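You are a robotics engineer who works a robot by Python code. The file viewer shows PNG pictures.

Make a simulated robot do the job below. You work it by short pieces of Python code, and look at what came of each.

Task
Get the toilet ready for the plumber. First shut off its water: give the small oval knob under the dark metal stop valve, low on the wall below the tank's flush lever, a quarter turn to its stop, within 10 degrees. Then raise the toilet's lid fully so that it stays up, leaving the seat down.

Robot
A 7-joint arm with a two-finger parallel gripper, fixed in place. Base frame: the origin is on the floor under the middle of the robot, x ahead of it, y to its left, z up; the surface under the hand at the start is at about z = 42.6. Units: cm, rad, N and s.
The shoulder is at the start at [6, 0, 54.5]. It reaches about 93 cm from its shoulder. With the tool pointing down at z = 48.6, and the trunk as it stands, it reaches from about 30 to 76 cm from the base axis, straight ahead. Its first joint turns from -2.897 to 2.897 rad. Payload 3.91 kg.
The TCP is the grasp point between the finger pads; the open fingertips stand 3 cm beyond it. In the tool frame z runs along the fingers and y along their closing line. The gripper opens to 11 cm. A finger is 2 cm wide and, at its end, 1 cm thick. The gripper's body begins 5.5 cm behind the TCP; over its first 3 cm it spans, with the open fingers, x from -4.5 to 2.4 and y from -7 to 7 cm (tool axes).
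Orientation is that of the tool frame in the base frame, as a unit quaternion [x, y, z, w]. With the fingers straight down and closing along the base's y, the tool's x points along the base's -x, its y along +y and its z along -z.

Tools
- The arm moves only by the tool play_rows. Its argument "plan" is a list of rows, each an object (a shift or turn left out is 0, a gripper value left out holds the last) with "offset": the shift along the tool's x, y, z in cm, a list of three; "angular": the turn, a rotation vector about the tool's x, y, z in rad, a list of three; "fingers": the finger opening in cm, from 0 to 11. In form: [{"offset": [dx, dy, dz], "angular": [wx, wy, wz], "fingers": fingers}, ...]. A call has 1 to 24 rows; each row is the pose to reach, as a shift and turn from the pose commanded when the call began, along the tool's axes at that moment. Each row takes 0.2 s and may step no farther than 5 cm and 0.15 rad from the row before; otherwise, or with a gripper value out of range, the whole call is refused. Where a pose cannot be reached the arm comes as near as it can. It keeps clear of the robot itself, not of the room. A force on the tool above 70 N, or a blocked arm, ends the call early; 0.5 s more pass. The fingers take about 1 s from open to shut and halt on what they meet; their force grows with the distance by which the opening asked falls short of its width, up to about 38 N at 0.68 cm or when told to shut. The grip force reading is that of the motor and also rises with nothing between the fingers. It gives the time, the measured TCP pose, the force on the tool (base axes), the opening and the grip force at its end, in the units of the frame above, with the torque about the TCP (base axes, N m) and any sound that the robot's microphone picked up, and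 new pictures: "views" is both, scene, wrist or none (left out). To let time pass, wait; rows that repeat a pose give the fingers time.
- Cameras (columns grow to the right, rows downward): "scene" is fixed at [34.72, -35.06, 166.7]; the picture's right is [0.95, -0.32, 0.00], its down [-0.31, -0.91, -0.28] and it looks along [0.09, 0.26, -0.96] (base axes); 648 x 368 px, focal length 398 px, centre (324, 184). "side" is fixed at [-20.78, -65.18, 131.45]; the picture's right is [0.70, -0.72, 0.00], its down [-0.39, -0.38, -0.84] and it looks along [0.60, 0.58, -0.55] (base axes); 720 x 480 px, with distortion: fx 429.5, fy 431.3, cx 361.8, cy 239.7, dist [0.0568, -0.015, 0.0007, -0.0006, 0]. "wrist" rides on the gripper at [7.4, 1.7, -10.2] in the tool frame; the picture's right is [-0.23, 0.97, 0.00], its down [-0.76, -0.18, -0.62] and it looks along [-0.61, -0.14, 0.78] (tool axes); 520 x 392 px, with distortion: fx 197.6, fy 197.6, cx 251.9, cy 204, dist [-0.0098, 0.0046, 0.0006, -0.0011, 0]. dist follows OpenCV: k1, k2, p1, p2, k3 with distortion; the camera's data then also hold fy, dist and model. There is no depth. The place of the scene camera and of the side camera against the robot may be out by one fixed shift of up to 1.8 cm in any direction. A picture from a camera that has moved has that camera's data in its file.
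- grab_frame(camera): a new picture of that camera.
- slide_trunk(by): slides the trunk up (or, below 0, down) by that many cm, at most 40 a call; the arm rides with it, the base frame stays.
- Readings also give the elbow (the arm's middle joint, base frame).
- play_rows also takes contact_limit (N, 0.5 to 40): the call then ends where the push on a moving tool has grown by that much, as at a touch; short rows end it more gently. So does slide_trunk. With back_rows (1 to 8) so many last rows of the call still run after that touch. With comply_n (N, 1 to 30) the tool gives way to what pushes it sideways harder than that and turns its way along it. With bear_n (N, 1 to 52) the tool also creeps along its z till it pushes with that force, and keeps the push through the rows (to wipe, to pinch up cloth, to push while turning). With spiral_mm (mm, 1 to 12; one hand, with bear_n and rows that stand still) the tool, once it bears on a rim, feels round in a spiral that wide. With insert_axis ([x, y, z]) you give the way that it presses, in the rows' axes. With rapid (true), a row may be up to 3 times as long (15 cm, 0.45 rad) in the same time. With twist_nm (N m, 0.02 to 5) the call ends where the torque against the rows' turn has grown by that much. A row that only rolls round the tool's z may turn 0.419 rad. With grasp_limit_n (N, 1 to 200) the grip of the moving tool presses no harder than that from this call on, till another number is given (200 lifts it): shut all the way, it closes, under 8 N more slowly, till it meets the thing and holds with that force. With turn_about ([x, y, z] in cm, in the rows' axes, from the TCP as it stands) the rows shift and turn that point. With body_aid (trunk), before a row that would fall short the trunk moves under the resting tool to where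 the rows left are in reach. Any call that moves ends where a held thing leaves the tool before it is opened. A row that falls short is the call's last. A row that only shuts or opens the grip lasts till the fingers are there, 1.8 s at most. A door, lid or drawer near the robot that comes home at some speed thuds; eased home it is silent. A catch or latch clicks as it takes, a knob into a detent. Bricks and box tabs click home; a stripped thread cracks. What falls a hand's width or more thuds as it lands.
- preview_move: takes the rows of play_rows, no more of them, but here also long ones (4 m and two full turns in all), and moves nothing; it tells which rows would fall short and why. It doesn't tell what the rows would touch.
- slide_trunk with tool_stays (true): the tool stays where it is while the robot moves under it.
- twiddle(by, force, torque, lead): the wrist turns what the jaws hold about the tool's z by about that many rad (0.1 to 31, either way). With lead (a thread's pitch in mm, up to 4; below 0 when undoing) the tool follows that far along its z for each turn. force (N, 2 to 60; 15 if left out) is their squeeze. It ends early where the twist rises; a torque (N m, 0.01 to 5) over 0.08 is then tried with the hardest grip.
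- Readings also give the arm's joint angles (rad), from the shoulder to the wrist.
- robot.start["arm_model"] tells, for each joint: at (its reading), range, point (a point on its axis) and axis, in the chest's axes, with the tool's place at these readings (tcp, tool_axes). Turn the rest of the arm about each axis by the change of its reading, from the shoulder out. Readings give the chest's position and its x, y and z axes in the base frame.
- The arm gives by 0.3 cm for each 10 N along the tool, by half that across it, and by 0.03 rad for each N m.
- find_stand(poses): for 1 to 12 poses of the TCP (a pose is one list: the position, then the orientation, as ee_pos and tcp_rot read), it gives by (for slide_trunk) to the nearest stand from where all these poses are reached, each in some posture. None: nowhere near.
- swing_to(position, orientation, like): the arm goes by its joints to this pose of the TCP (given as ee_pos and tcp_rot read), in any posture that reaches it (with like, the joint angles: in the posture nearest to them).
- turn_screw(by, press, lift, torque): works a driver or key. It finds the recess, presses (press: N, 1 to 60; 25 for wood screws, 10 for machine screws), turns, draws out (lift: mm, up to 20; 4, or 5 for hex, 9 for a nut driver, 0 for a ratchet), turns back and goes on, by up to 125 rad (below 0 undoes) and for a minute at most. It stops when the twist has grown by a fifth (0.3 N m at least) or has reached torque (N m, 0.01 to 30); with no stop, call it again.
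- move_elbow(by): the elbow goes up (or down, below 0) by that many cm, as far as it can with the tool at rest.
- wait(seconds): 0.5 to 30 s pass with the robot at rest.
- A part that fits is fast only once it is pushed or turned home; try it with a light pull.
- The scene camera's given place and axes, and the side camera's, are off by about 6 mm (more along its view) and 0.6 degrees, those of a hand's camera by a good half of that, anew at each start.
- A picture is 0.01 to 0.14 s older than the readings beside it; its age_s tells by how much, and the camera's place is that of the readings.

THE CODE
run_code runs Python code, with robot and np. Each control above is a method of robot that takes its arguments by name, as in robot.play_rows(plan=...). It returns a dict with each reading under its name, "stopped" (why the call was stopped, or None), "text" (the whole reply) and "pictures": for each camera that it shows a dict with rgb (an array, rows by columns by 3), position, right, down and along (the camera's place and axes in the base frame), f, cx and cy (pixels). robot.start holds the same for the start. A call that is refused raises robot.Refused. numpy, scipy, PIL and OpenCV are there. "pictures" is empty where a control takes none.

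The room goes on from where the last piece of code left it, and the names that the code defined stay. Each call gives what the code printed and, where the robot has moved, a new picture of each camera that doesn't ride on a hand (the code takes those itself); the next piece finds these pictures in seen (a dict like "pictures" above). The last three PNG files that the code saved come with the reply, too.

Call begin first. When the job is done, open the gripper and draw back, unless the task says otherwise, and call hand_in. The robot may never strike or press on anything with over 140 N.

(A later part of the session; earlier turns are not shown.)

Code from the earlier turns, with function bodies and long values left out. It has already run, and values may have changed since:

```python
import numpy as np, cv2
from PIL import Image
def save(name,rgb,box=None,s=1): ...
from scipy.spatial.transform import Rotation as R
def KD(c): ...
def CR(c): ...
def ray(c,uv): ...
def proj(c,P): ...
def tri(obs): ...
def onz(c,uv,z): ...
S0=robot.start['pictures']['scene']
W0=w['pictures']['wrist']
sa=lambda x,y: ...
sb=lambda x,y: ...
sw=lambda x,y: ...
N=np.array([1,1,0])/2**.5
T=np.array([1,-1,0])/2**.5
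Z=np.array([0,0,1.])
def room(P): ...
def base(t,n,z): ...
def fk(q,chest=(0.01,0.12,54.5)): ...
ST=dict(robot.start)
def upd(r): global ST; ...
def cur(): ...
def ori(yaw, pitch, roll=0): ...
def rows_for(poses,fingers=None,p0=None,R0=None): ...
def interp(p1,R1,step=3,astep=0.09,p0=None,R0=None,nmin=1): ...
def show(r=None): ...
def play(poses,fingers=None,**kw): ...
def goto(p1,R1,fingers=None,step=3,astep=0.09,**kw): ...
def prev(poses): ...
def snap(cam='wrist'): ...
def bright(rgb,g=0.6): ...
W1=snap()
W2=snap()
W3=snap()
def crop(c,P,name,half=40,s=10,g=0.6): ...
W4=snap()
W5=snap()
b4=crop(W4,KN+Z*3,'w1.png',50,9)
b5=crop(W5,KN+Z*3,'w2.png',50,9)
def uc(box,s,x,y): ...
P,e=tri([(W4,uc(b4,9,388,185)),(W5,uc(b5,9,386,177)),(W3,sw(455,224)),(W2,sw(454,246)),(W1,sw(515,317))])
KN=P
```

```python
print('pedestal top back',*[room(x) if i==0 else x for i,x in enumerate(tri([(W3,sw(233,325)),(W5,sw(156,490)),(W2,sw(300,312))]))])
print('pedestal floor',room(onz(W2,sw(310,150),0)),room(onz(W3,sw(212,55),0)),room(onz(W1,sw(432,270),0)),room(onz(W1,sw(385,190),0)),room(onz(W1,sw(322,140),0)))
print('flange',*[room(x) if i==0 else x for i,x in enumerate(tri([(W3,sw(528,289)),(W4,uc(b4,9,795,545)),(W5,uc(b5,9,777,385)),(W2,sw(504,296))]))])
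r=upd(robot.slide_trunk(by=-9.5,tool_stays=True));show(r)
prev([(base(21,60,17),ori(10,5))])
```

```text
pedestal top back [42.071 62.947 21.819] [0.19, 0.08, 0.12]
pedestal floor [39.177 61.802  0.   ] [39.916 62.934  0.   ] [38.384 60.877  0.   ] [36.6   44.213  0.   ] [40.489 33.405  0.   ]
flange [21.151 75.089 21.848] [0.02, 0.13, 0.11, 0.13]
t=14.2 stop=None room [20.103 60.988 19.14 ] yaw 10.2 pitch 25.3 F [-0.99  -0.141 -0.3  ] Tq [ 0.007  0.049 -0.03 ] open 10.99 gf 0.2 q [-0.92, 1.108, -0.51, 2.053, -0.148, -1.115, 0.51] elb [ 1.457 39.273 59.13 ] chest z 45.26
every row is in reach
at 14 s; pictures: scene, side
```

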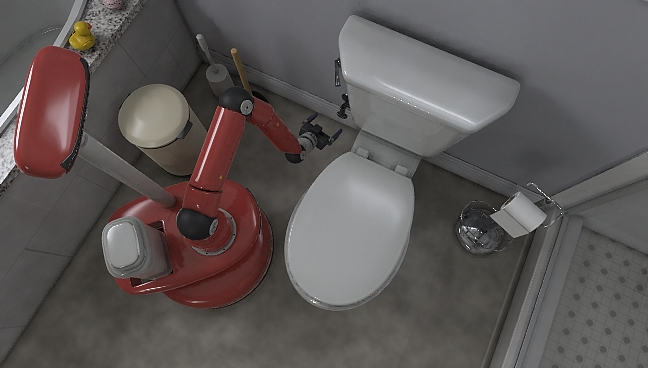

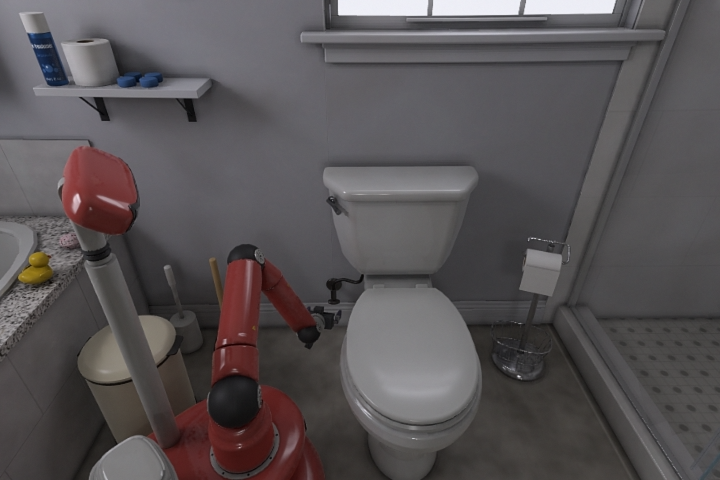

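```python
KN=base(23.95,68.45,17.58)
goto(base(22.5,64,16),ori(10,10),step=1.5,astep=0.05)
W6=snap()
b6=crop(W6,KN+Z*1,'w1.png',45,10);save('w3.png',bright(W6['rgb']),s=2)
```

```text
t=15.8 stop=None room [22.479 64.071 15.87 ] yaw 9.7 pitch 9.8 F [-0.283 -0.     0.1  ] Tq [ 0.007 -0.007  0.01 ] open 10.99 gf 0.1 q [-0.836, 1.33, -0.459, 1.841, 0.023, -1.379, 0.449] elb [ 4.073 41.535 51.02 ] chest z 45.26
   > joints allow a turn about the tool's z of: [4.538, -4.363]
w1.png box (209, 156, 299, 246) scale 10
at 16 s; pictures: scene, side, w1.png, w3.png
```

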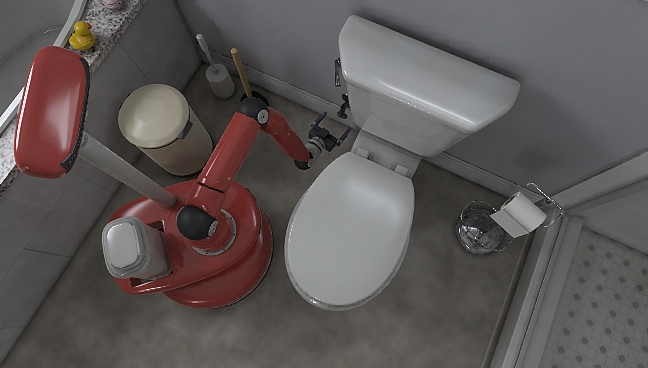

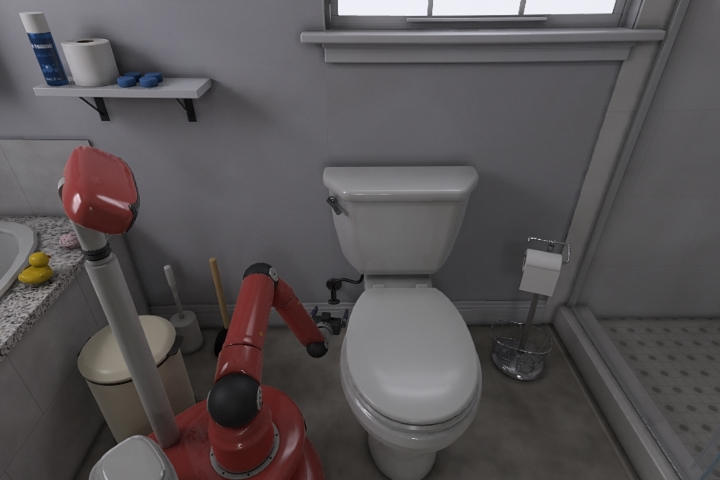

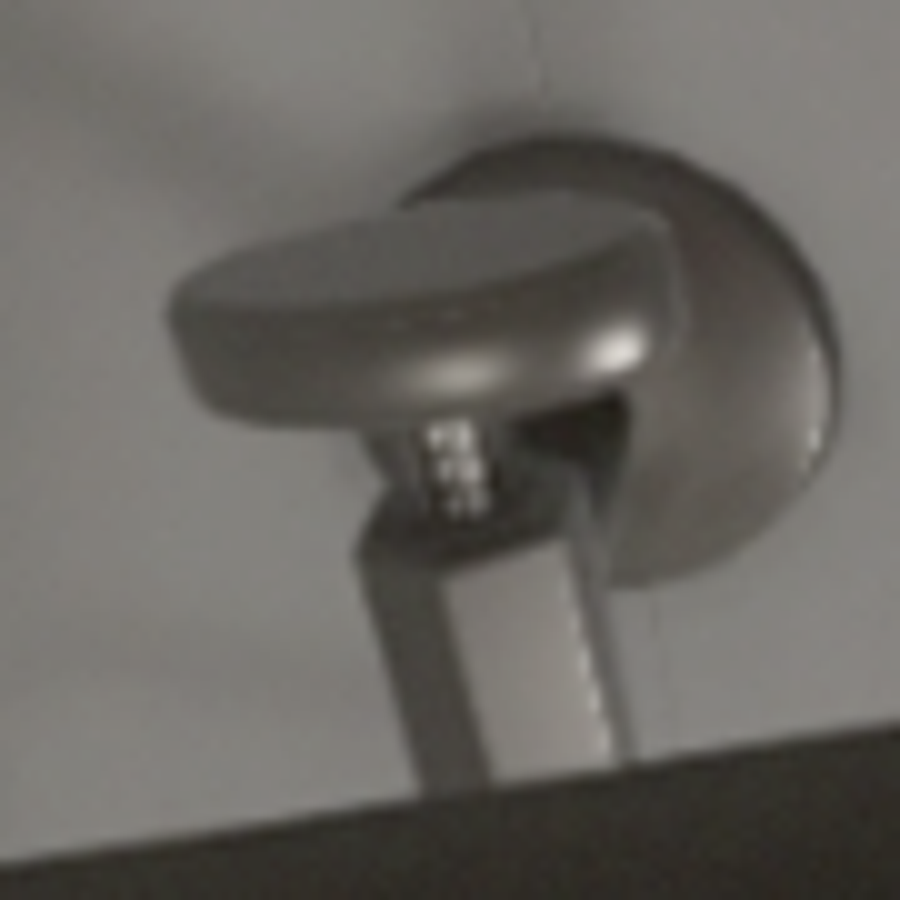

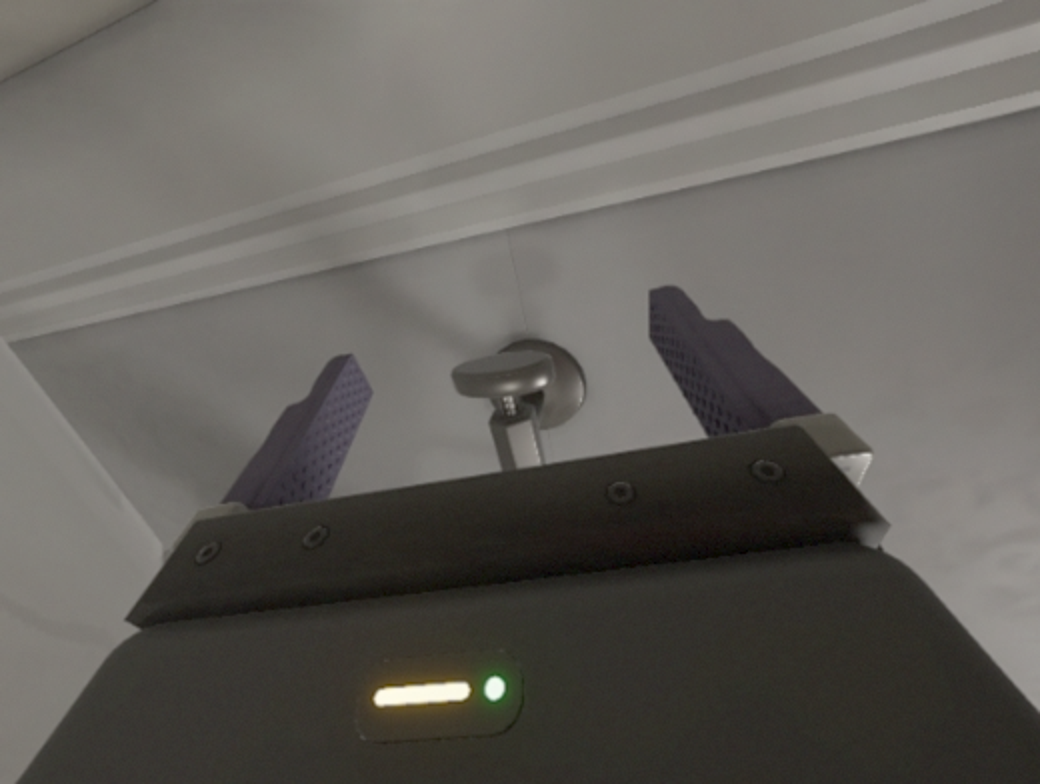

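```python
def plan_view(c,centre,half=4,ppc=80,g=0.6):
    t0,n0,z0=centre
    k=np.arange(-half*ppc,half*ppc)/ppc
    tt,nn=np.meshgrid(t0+k,n0-k)
    P=tt[...,None]*T+nn[...,None]*N+z0*Z
    uv=proj(c,P.reshape(-1,3)).reshape(len(k),len(k),2).astype(np.float32)
    return cv2.remap(bright(c['rgb'],g),uv[...,0],uv[...,1],cv2.INTER_CUBIC)
def knob_plan(c,ang=None,z=17.0,a=2.25,b=1.2):
    im=plan_view(c,(23.95,68.45,z)).copy()
    im=np.clip((im.astype(float)-50)*2.2,0,255).astype(np.uint8)
    cv2.drawMarker(im,(320,320),(255,0,0),cv2.MARKER_CROSS,20,1)
    if ang is not None: cv2.ellipse(im,(320,320),(int(a*80),int(b*80)),ang-90,0,360,(0,255,0),1)
    return im
Image.fromarray(np.hstack([knob_plan(W6,90),knob_plan(W4,90,18.15)])).save('w1.png')
def kpose(yaw,pitch=12,d=1.0,dz=0):
    M=ori(yaw,pitch);return (KN+Z*dz-M[:,2]*d,M)
prev([kpose(10,d=7),kpose(30,d=7),kpose(55,d=7),kpose(55),kpose(40),kpose(25),kpose(10),kpose(0),kpose(-10),kpose(-20),kpose(-30)])
```

```text
every row is in reach
at 16 s; pictures: scene, side, w1.png
```

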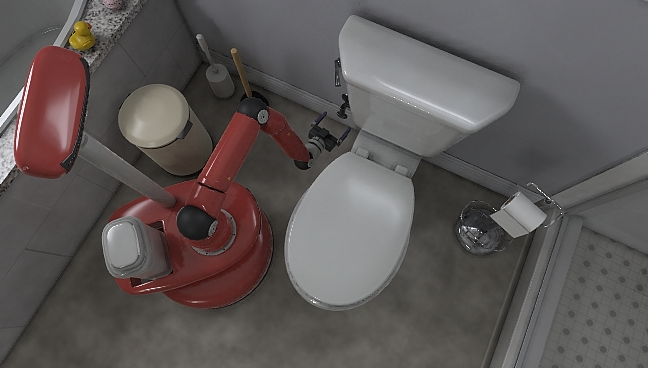

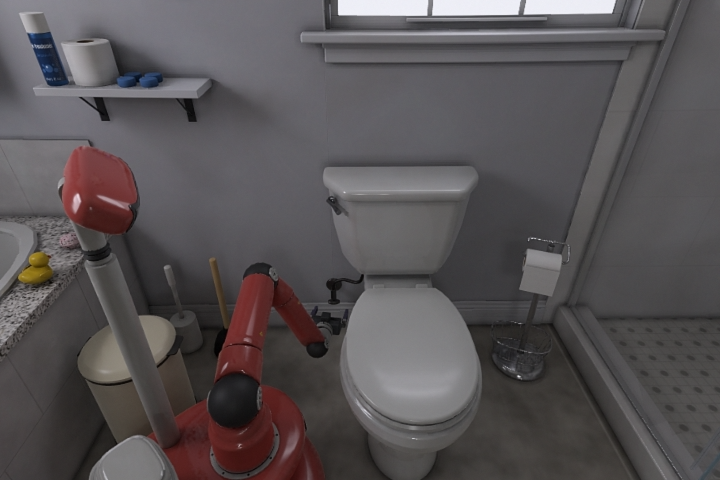

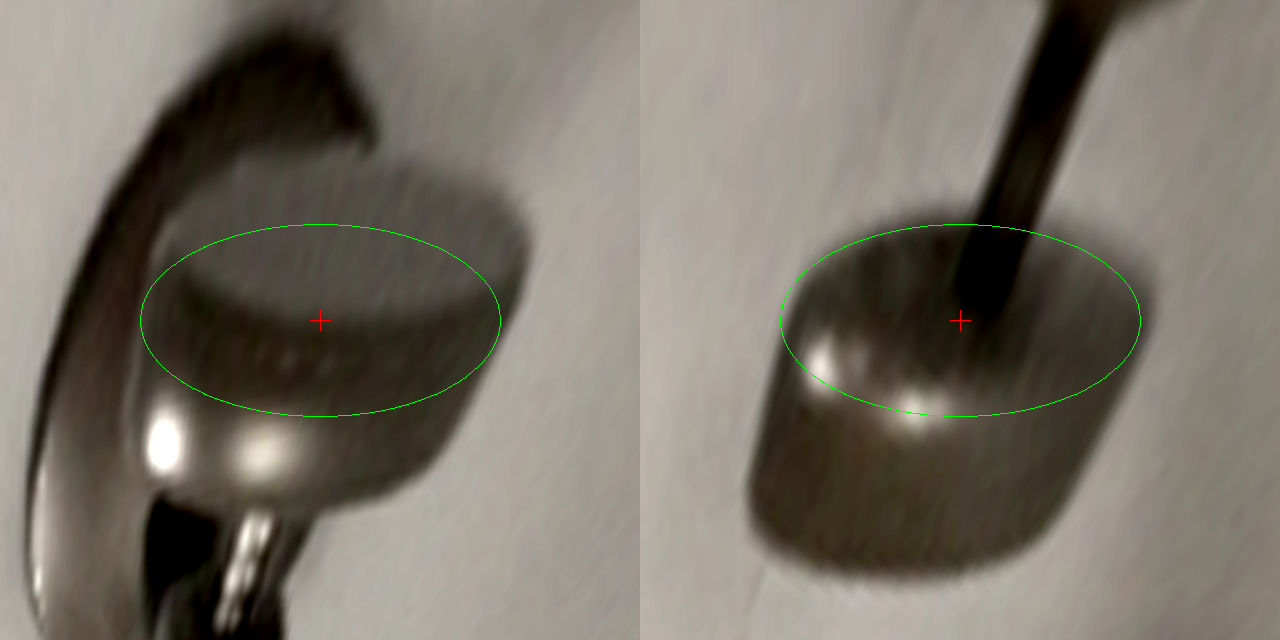

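```python
W6b=snap();print(W6['position'],W6b['position'],W6['along'],W6b['along'])
goto(*kpose(10,d=6),fingers=8,step=1.5,astep=0.05)
play([kpose(y,d=6) for y in np.linspace(10,45,11)[1:]])
W7=snap()
b7=crop(W7,KN+Z*1,'w1.png',45,10);save('w3.png',bright(W7['rgb']),s=2)
```

```text
[51.16 24.17 10.43] [51.16 24.17 10.43] [0.794 0.39  0.467] [0.794 0.39  0.467]
t=16.8 stop=None room [22.889 62.643 18.98 ] yaw 9.6 pitch 11.8 F [-0.283 -0.     0.8  ] Tq [-0.035 -0.007  0.01 ] open 8.02 gf 0.0 q [-0.852, 1.229, -0.499, 1.951, -0.042, -1.361, 0.483] elb [ 3.543 40.298 54.07 ] chest z 44.78
   > joints allow a turn about the tool's z of: [4.712, -4.538]
t=19.2 stop=None room [19.764 64.099 18.81 ] yaw 45.3 pitch 12.0 F [ 0.071 -0.778  0.6  ] Tq [ 0.021  0.007 -0.01 ] open 8.02 gf 0.1 q [-1.052, 1.204, -0.356, 1.808, 0.915, -1.009, 0.087] elb [-3.84  39.449 55.02 ] chest z 44.95
   > joints allow a turn about the tool's z of: [4.363, -5.411]
w1.png box (212, 122, 302, 212) scale 10
at 19 s; pictures: scene, side, w1.png, w3.png
```

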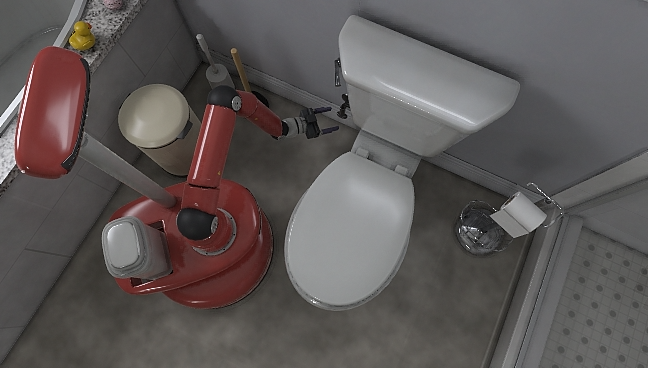

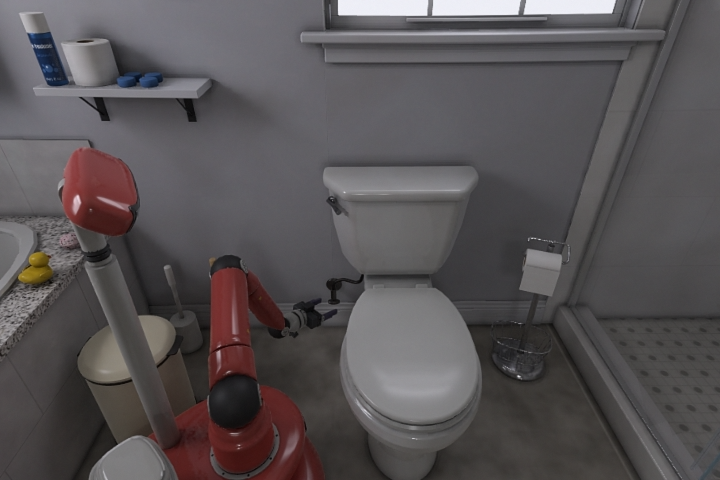

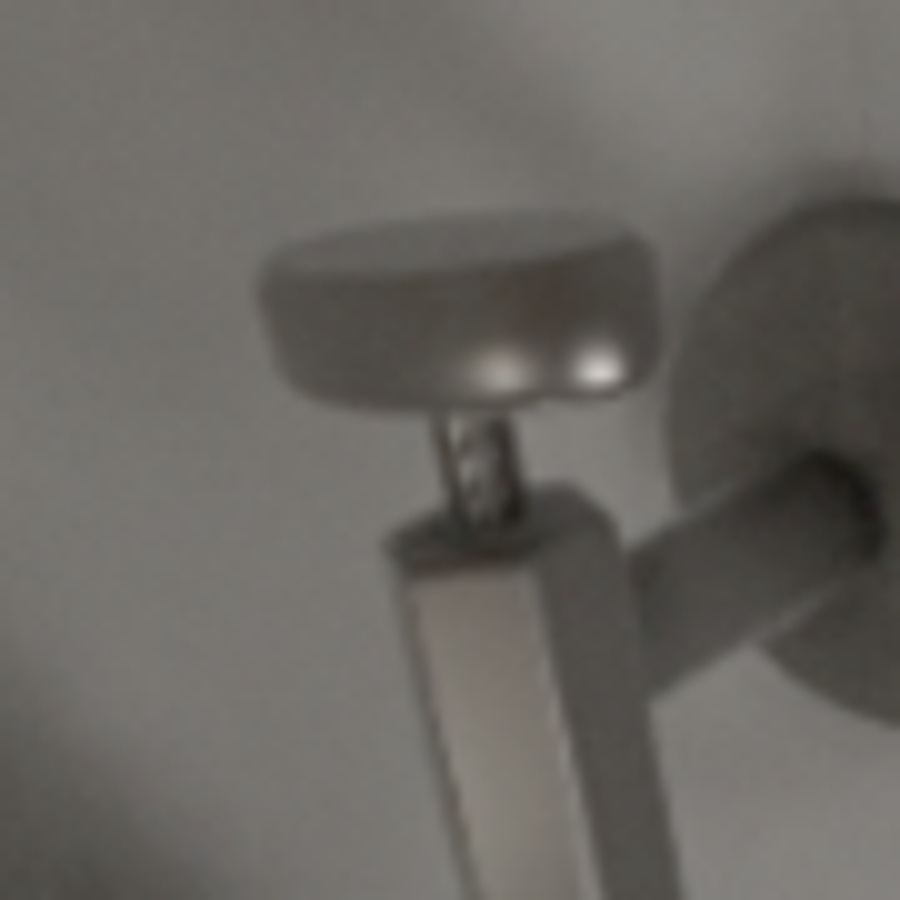

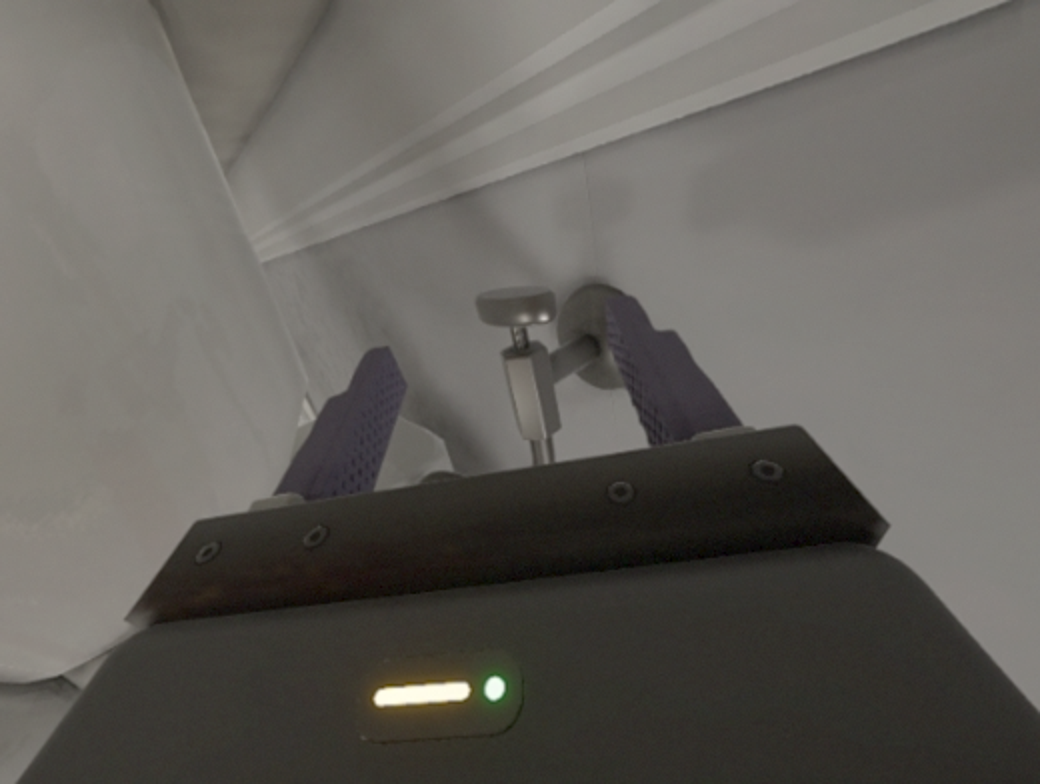

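```python
P,e=tri([(W4,uc(b4,9,388,185)),(W5,uc(b5,9,386,177)),(W6,uc(b6,10,428,312)),(W7,uc(b7,10,462,312))]);print(room(P),e)
P2,e=tri([(W4,uc(b4,9,410,335)),(W5,uc(b5,9,418,340)),(W6,uc(b6,10,468,520)),(W7,uc(b7,10,490,522))]);print('stem top',room(P2),e)
p,M=cur()
im=cv2.resize(bright(W7['rgb']),None,fx=4,fy=4,interpolation=cv2.INTER_CUBIC)
for sy in(-1,1):
    pts=[p+M@np.array([x,sy*y,3]) for x,y in[(1,4),(-1,4),(-1,5),(1,5)]]
    uv=(proj(W7,pts)+.5)*4-.5
    cv2.polylines(im,[uv.round().astype(np.int32)],True,(0,255,0),1)
Image.fromarray(im[500:1000,600:1500]).save('w1.png')
```

```text
[24.108 69.008 17.462] [0.08, 0.07, 0.04, 0.02]
stem top [24.047 68.659 19.38 ] [0.12, 0.08, 0.05, 0.09]
at 19 s; pictures: w1.png
```

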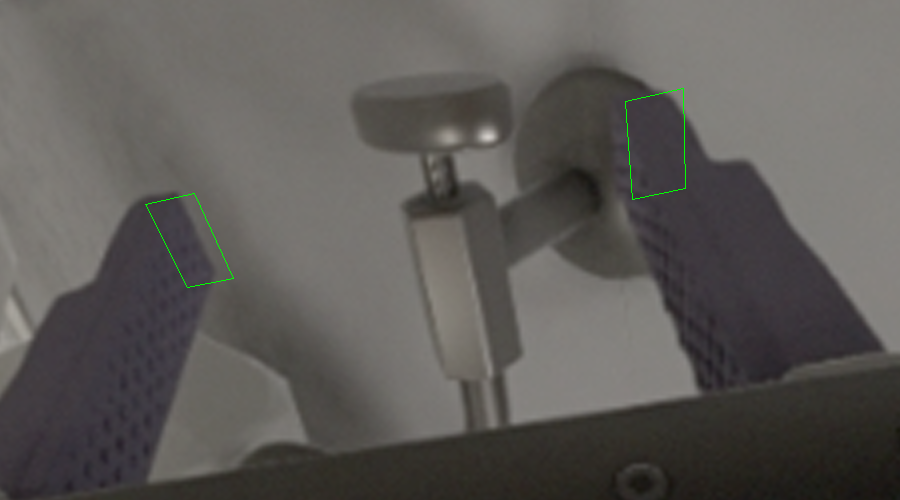

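```python
from scipy.optimize import least_squares
def corr(c,x):
    C=CR(c);d=dict(c);d['position']=np.array(c['position'])+C.T@x[:3]
    C2=R.from_rotvec(x[3:6]).as_matrix()@C
    d['right'],d['down'],d['along']=C2;return d
p7,M7=cur()
fo=[(p7+M7@np.array([x,y,3]),((600+u+.5)/4-.5,(500+v+.5)/4-.5)) for x,y,u,v in[(1,-4,176,193),(-1,-4,213,272),(1,4,607,100),(-1,4,615,193)]]
ko=[(W4,uc(b4,9,388,185)),(W5,uc(b5,9,386,177)),(W6,uc(b6,10,428,312)),(W7,uc(b7,10,462,312)),(W3,sw(455,224)),(W2,sw(454,246)),(W1,sw(515,317)),(W0,sw(696,238))]
def res(x):
    r=list(x[:3]/.35)+list(x[3:6]/.006)
    for P,uv in fo: r+=list((proj(corr(W7,x),P)[0]-uv)/1.0)
    for c,uv in ko: r+=list((proj(corr(c,x),x[6:9])[0]-uv)/0.7)
    return r
s=least_squares(res,np.r_[np.zeros(6),KN]);XC=s.x[:6];print(XC,room(s.x[6:]),np.array(res(s.x)))
print(room(tri([(corr(c,XC),uv) for c,uv in ko[:4]])[0]))
```

```text
[ 0.317 -0.033  0.061  0.005 -0.001 -0.   ] [23.816 69.155 17.62 ] [ 0.904 -0.093  0.173  0.901 -0.193 -0.047 -0.18  -0.728  0.635  0.686
 -0.045 -0.691 -0.042  0.69   0.978  0.235 -0.66  -0.731 -0.056  0.227
 -0.256  0.171  0.004 -0.113 -0.1    0.074  0.074  1.125 -0.176 -0.452]
[23.824 69.163 17.625]
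at 19 s; pictures: none, as the robot has not moved
```

```python
KN=base(23.82,69.15,17.6)
_snap=lambda: robot.grab_frame(camera='wrist')['pictures']['wrist']
def wsnap(): return corr(_snap(),XC)
goto(*kpose(55,d=6.5),fingers=5.6,step=1,astep=0.04)
goto(*kpose(55,d=3.5),step=0.6,contact_limit=5)
W8=wsnap()
b8=crop(W8,KN+Z*1,'w1.png',60,8)
print(proj(W8,KN),[(np.array(proj(W8,KN)[0])-b8[:2]+.5)*8])
```

```text
t=20.6 stop=None room [18.724 65.747 19.   ] yaw 54.9 pitch 12.1 F [-0.283 -0.141  0.1  ] Tq [-0.007 -0.007 -0.03 ] open 5.61 gf 0.0 q [-1.065, 1.223, -0.314, 1.66, 1.225, -0.984, -0.145] elb [-5.013 39.379 54.67 ] chest z 44.95
   > joints allow a turn about the tool's z of: [4.363, -2.967]
t=22.1 stop=None room [20.838 66.956 18.2  ] yaw 55.3 pitch 12.1 F [-0.495  0.071  0.2  ] Tq [-0.014 -0.028 -0.01 ] open 5.61 gf 0.1 q [-1.023, 1.258, -0.325, 1.588, 1.218, -0.956, -0.169] elb [-3.281 40.121 53.01 ] chest z 44.95
   > joints allow a turn about the tool's z of: [4.363, -2.967]
w1.png box (192, 121, 312, 241) scale 8
[[249.654 169.602]] [array([465.23 , 392.813])]
at 22 s; pictures: scene, side, w1.png
```

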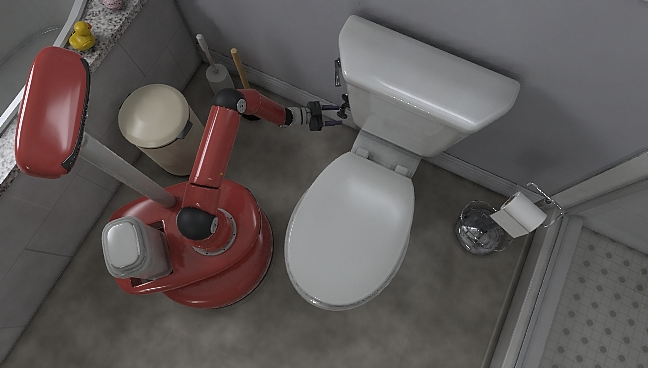

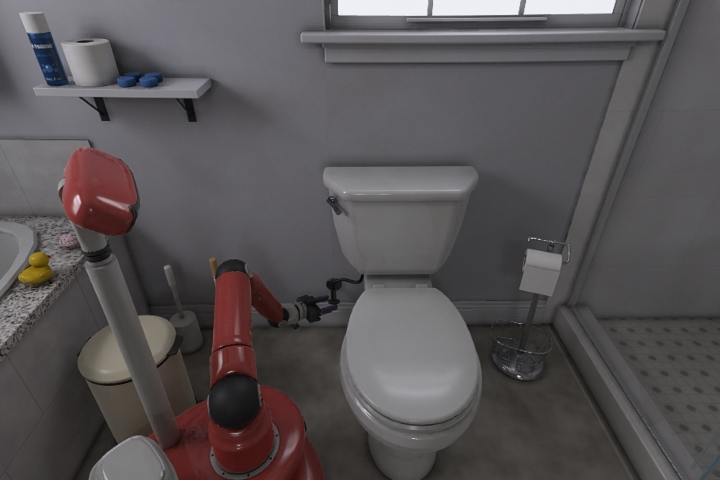

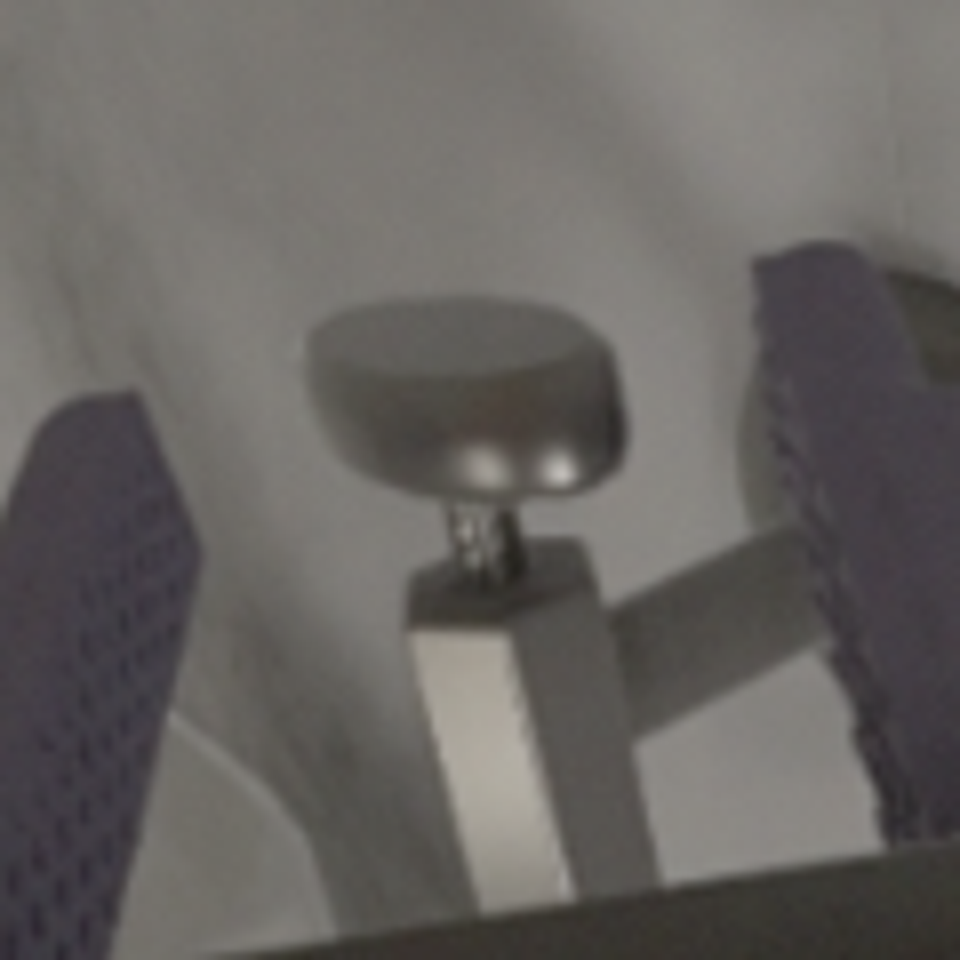

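```python
goto(*kpose(55,d=0.8),step=0.5,contact_limit=5)
tgt=kpose(55,d=0.8)
play([tgt]*3)
r=upd(robot.play_rows(plan=[{'fingers':0}]*3,grasp_limit_n=20));show(r)
r=upd(robot.wait(seconds=0.6));show(r)
W9=wsnap()
b9=crop(W9,KN+Z*1,'w1.png',60,8)
```

```text
t=23.7 stop=None room [23.349 68.929 17.91 ] yaw 54.8 pitch 11.7 F [ 0.141 -0.283 -0.2  ] Tq [ 0.042 -0.014 -0.03 ] open 5.61 gf 0.1 q [-0.976, 1.295, -0.34, 1.508, 1.19, -0.925, -0.18] elb [-1.57  41.069 51.94 ] chest z 44.95
   > joints allow a turn about the tool's z of: [4.363, -2.967]
t=24.4 stop=None room [23.08  68.745 17.78 ] yaw 54.9 pitch 12.1 F [-0.141 -0.     0.   ] Tq [ 0.021 -0.007 -0.02 ] open 5.61 gf 0.1 q [-0.977, 1.29, -0.337, 1.517, 1.194, -0.92, -0.19] elb [-1.273 40.758 52.06 ] chest z 44.95
   > mean force: [-0.33, 0.12, 0.05]
   > joints allow a turn about the tool's z of: [4.363, -2.793]
t=26.5 stop=None room [23.356 68.611 17.71 ] yaw 55.6 pitch 12.2 F [ 2.899 -0.919 -0.3  ] Tq [ 0.021 -0.064 -0.17 ] open 2.99 gf 18.3 q [-0.976, 1.29, -0.335, 1.515, 1.204, -0.923, -0.197] elb [-1.789 40.68  51.83 ] chest z 44.95
   > mean force: [0.24, -1.58, 0.07]
   > joints allow a turn about the tool's z of: [4.363, -2.793]
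t=27.2 stop=None room [23.356 68.611 17.71 ] yaw 55.3 pitch 12.4 F [ 2.263 -0.707 -1.   ] Tq [-0.028 -0.014 -0.14 ] open 2.98 gf 18.4 q [-0.976, 1.29, -0.335, 1.517, 1.199, -0.92, -0.195] elb [-1.563 41.104 51.94 ] chest z 44.95
   > mean force: [1.15, -2.59, 0.02]
w1.png box (193, 139, 313, 259) scale 8
at 27 s; pictures: scene, side, w1.png
```

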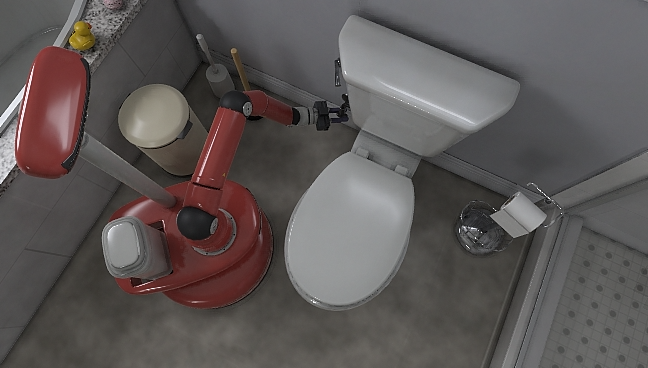

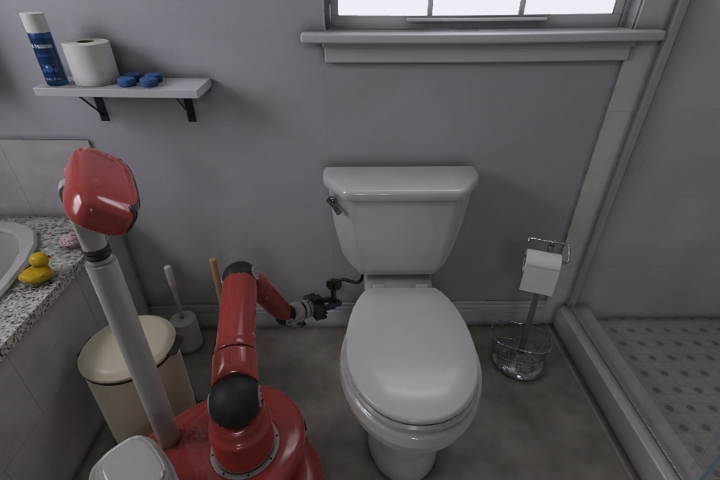

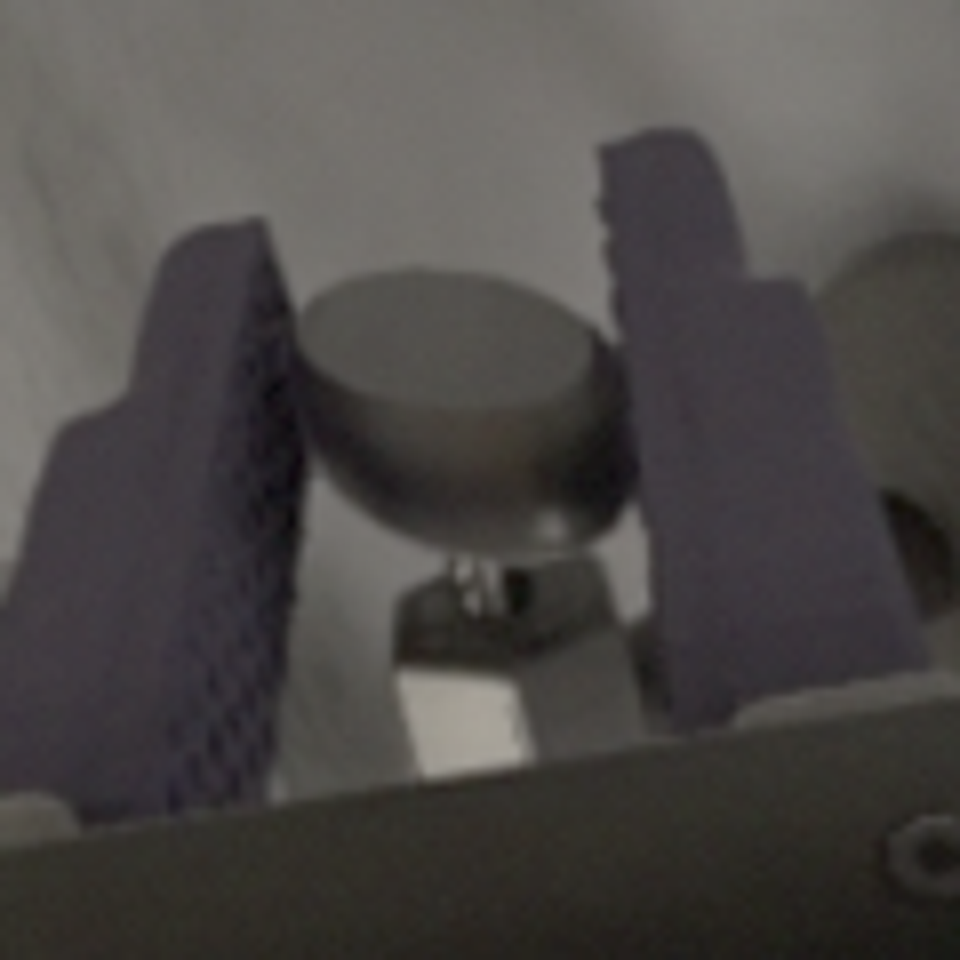

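```python
KN=base(23.95,69.03,17.6)
def turnk(deg,stepdeg=2,shift=(0,0,0),**kw):
    p,M=cur();n=int(np.ceil(abs(deg)/stepdeg))
    ax=M.T@Z;sh=M.T@np.array(shift,float)
    plan=[{'offset':[float(v) for v in sh*k/n],'angular':[float(v) for v in ax*np.radians(deg)*k/n]} for k in range(1,n+1)]
    r=upd(robot.play_rows(plan=plan,turn_about=[float(v) for v in M.T@(KN-p)],**kw));show(r);return r
turnk(12,1.5,twist_nm=0.7)
r=upd(robot.wait(seconds=0.5));show(r)
W10=wsnap()
Image.fromarray(np.hstack([plan_view(c,(23.9,69.1,17.0)) for c in (W9,W10)])).save('w1.png')
```

```text
t=29.0 stop=None room [23.377 68.519 17.79 ] yaw 43.4 pitch 12.0 F [ 5.02  -0.495  2.6  ] Tq [ 0.007  0.021 -0.19 ] open 2.94 gf 17.5 q [-0.963, 1.271, -0.374, 1.635, 0.846, -0.93, 0.056] elb [-1.167 40.779 52.73 ] chest z 44.95
   > joints allow a turn about the tool's z of: [4.363, -5.236]
t=29.5 stop=None room [23.384 68.512 17.79 ] yaw 43.5 pitch 11.9 F [ 3.748 -4.172  3.6  ] Tq [ 0.035  0.049 -0.15 ] open 2.94 gf 18.5 q [-0.963, 1.271, -0.374, 1.637, 0.841, -0.93, 0.059] elb [-1.146 40.715 52.75 ] chest z 44.95
   > mean force: [0.51, -4.41, 3.12]
at 29 s; pictures: scene, side, w1.png
```

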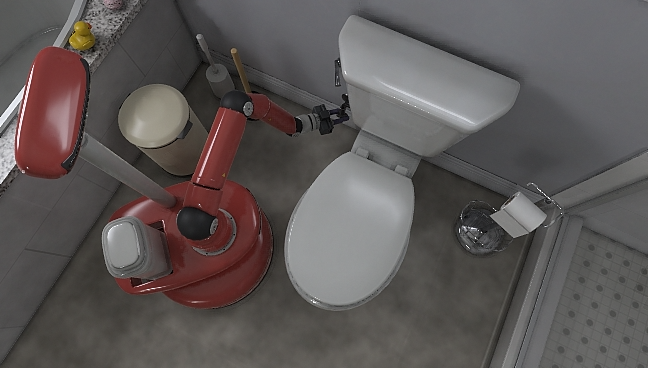

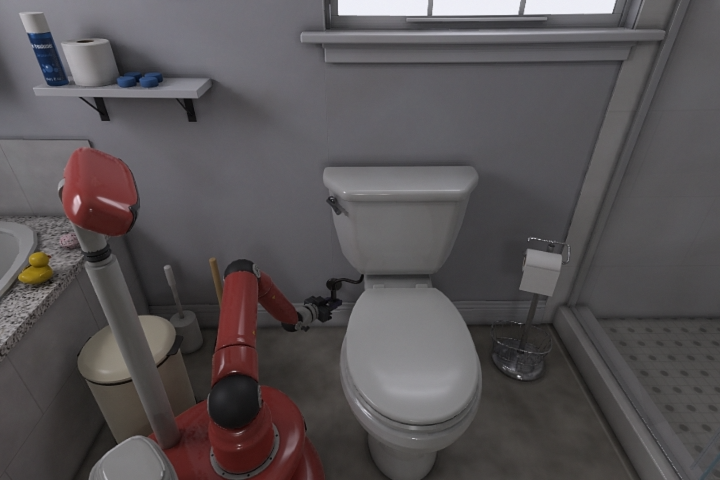

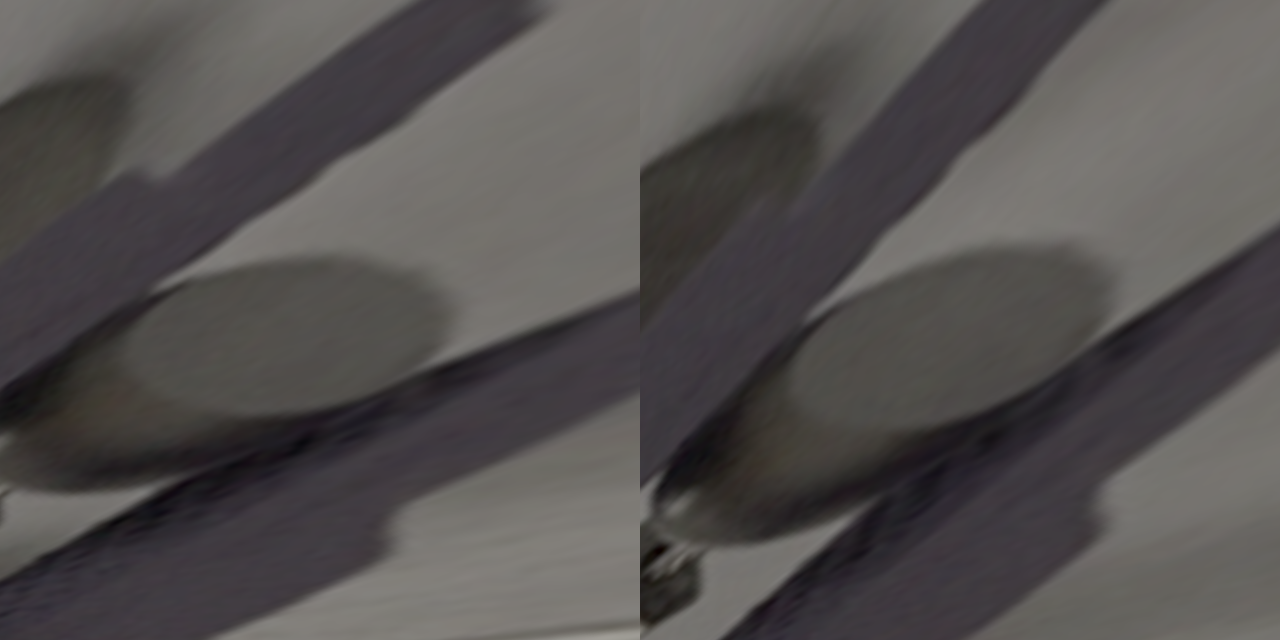

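```python
turnk(18,2,shift=base(0.04,-0.04,0.04),twist_nm=0.6)
if np.linalg.norm(ST['ft_force'])<15: turnk(18,2,twist_nm=0.6)
r=upd(robot.wait(seconds=0.5));show(r)
W11=wsnap()
Image.fromarray(np.hstack([plan_view(c,(23.9,69.1,17.1)) for c in (W10,W11)])).save('w1.png')
```

```text
t=31.5 stop=None room [23.61  68.342 17.81 ] yaw 25.2 pitch 12.0 F [ 4.384  2.263 -0.5  ] Tq [ 0.064  0.007 -0.1  ] open 2.94 gf 18.2 q [-0.894, 1.262, -0.421, 1.74, 0.328, -1.063, 0.333] elb [ 1.93  40.963 53.06 ] chest z 44.92
   > joints allow a turn about the tool's z of: [4.538, -4.712]
t=33.7 stop=None room [23.66  68.222 17.74 ] yaw 7.3 pitch 12.1 F [ 3.748 -0.071  2.8  ] Tq [-0.     0.028 -0.11 ] open 2.94 gf 18.3 q [-0.796, 1.279, -0.469, 1.737, -0.103, -1.225, 0.473] elb [ 5.515 41.139 52.63 ] chest z 44.92
   > joints allow a turn about the tool's z of: [4.712, -4.538]
t=34.2 stop=None room [23.66  68.222 17.74 ] yaw 7.3 pitch 12.1 F [ 2.616 -0.071  2.6  ] Tq [ 0.007 -0.035 -0.18 ] open 2.94 gf 17.7 q [-0.796, 1.279, -0.471, 1.737, -0.103, -1.227, 0.473] elb [ 5.515 41.139 52.63 ] chest z 44.92
   > mean force: [2.23, -2.95, 3.17]
at 34 s; pictures: scene, side, w1.png
```

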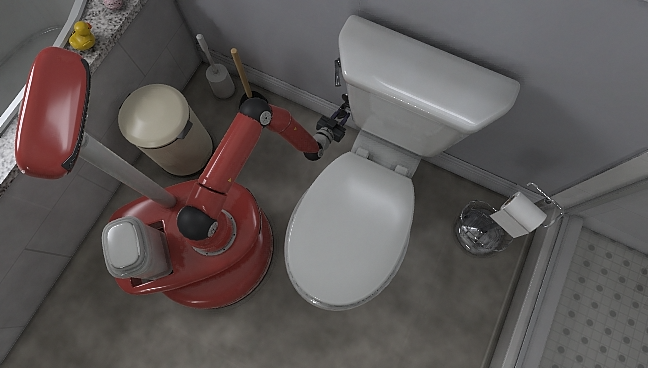

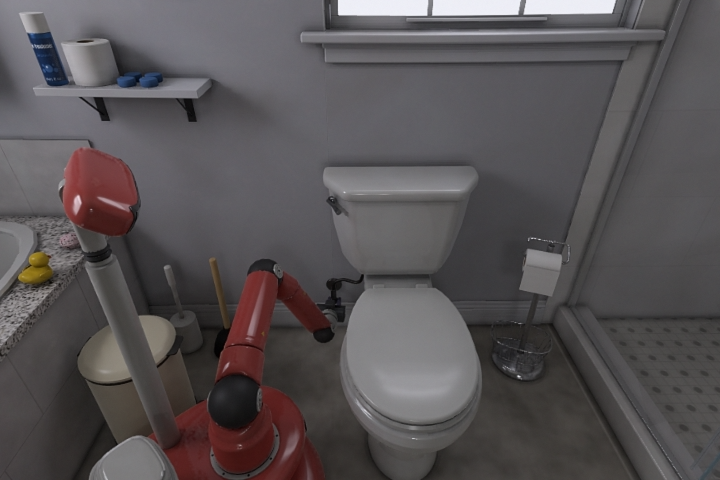

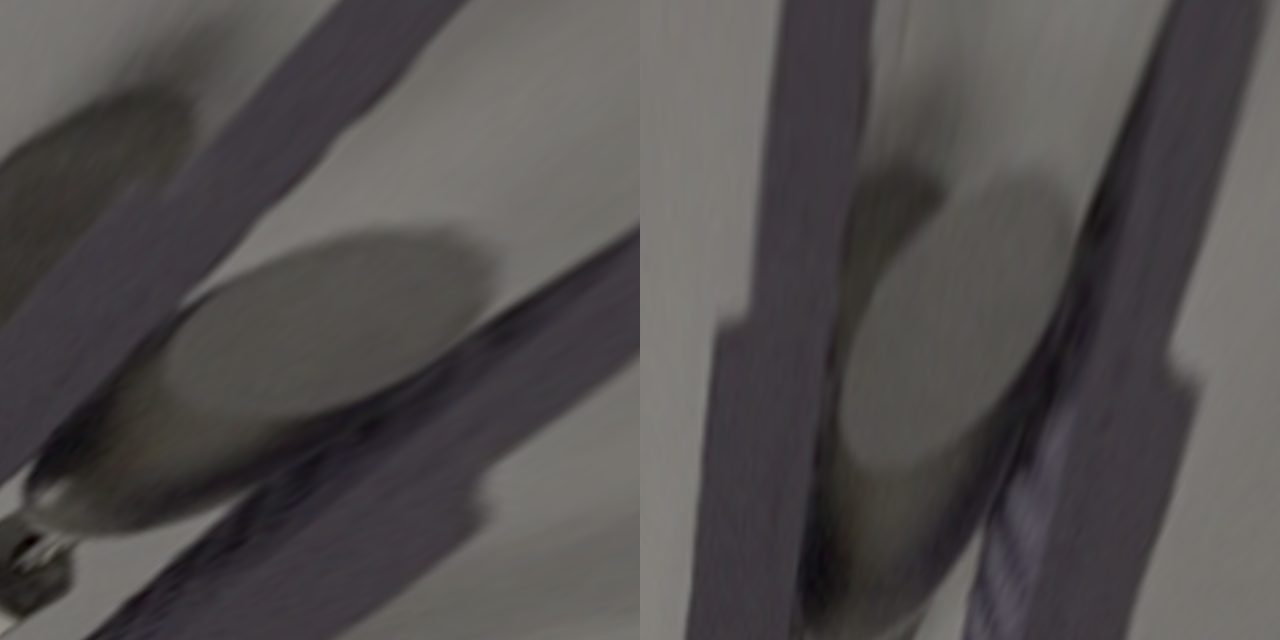

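```python
KN=base(23.98,69.03,17.6)
r=upd(robot.play_rows(plan=[{'fingers':5.6}]*2));show(r)
play([kpose(y,d=0.8) for y in np.linspace(7.3,33,10)[1:]]+[kpose(33,d=0.8)]*2,contact_limit=6)
W12=wsnap()
r=upd(robot.play_rows(plan=[{'fingers':0}]*3,grasp_limit_n=25));show(r)
r=upd(robot.wait(seconds=0.5));show(r)
W13=wsnap()
Image.fromarray(np.hstack([plan_view(c,(23.9,69.1,17.1)) for c in (W12,W13)])).save('w1.png')
```

```text
t=35.8 stop=None room [23.646 68.264 17.72 ] yaw 7.3 pitch 12.3 F [0.141 0.    1.2  ] Tq [ 0.021 -0.007 -0.03 ] open 5.65 gf 0.0 q [-0.796, 1.278, -0.469, 1.735, -0.105, -1.223, 0.473] elb [ 5.664 41.189 52.54 ] chest z 44.92
   > mean force: [0.28, -0.21, -0.16]
   > joints allow a turn about the tool's z of: [4.712, -4.538]
t=38.2 stop=None room [23.504 68.349 17.9  ] yaw 32.6 pitch 12.1 F [ 0.354 -1.061 -0.9  ] Tq [0.014 0.014 0.   ] open 5.65 gf 0.2 q [-0.913, 1.255, -0.384, 1.714, 0.518, -1.009, 0.232] elb [ 1.245 40.729 53.39 ] chest z 44.92
   > mean force: [-0.37, -0.22, 0.24]
   > joints allow a turn about the tool's z of: [4.538, -4.712]
t=40.2 stop=None room [23.554 68.413 17.8  ] yaw 32.7 pitch 11.9 F [-1.697  1.273  0.5  ] Tq [0.035 0.035 0.11 ] open 2.38 gf 22.6 q [-0.915, 1.257, -0.384, 1.709, 0.529, -1.007, 0.225] elb [ 1.047 40.673 53.21 ] chest z 44.92
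   > mean force: [0.06, 0.61, -0.12]
   > joints allow a turn about the tool's z of: [4.538, -4.712]
t=40.7 stop=None room [23.554 68.413 17.8  ] yaw 32.7 pitch 11.9 F [-2.051  1.909  2.1  ] Tq [0.042 0.014 0.09 ] open 2.38 gf 22.8 q [-0.915, 1.257, -0.384, 1.709, 0.529, -1.007, 0.225] elb [ 1.047 40.673 53.21 ] chest z 44.92
   > mean force: [0.57, 1.72, 1.2]
at 41 s; pictures: scene, side, w1.png
```

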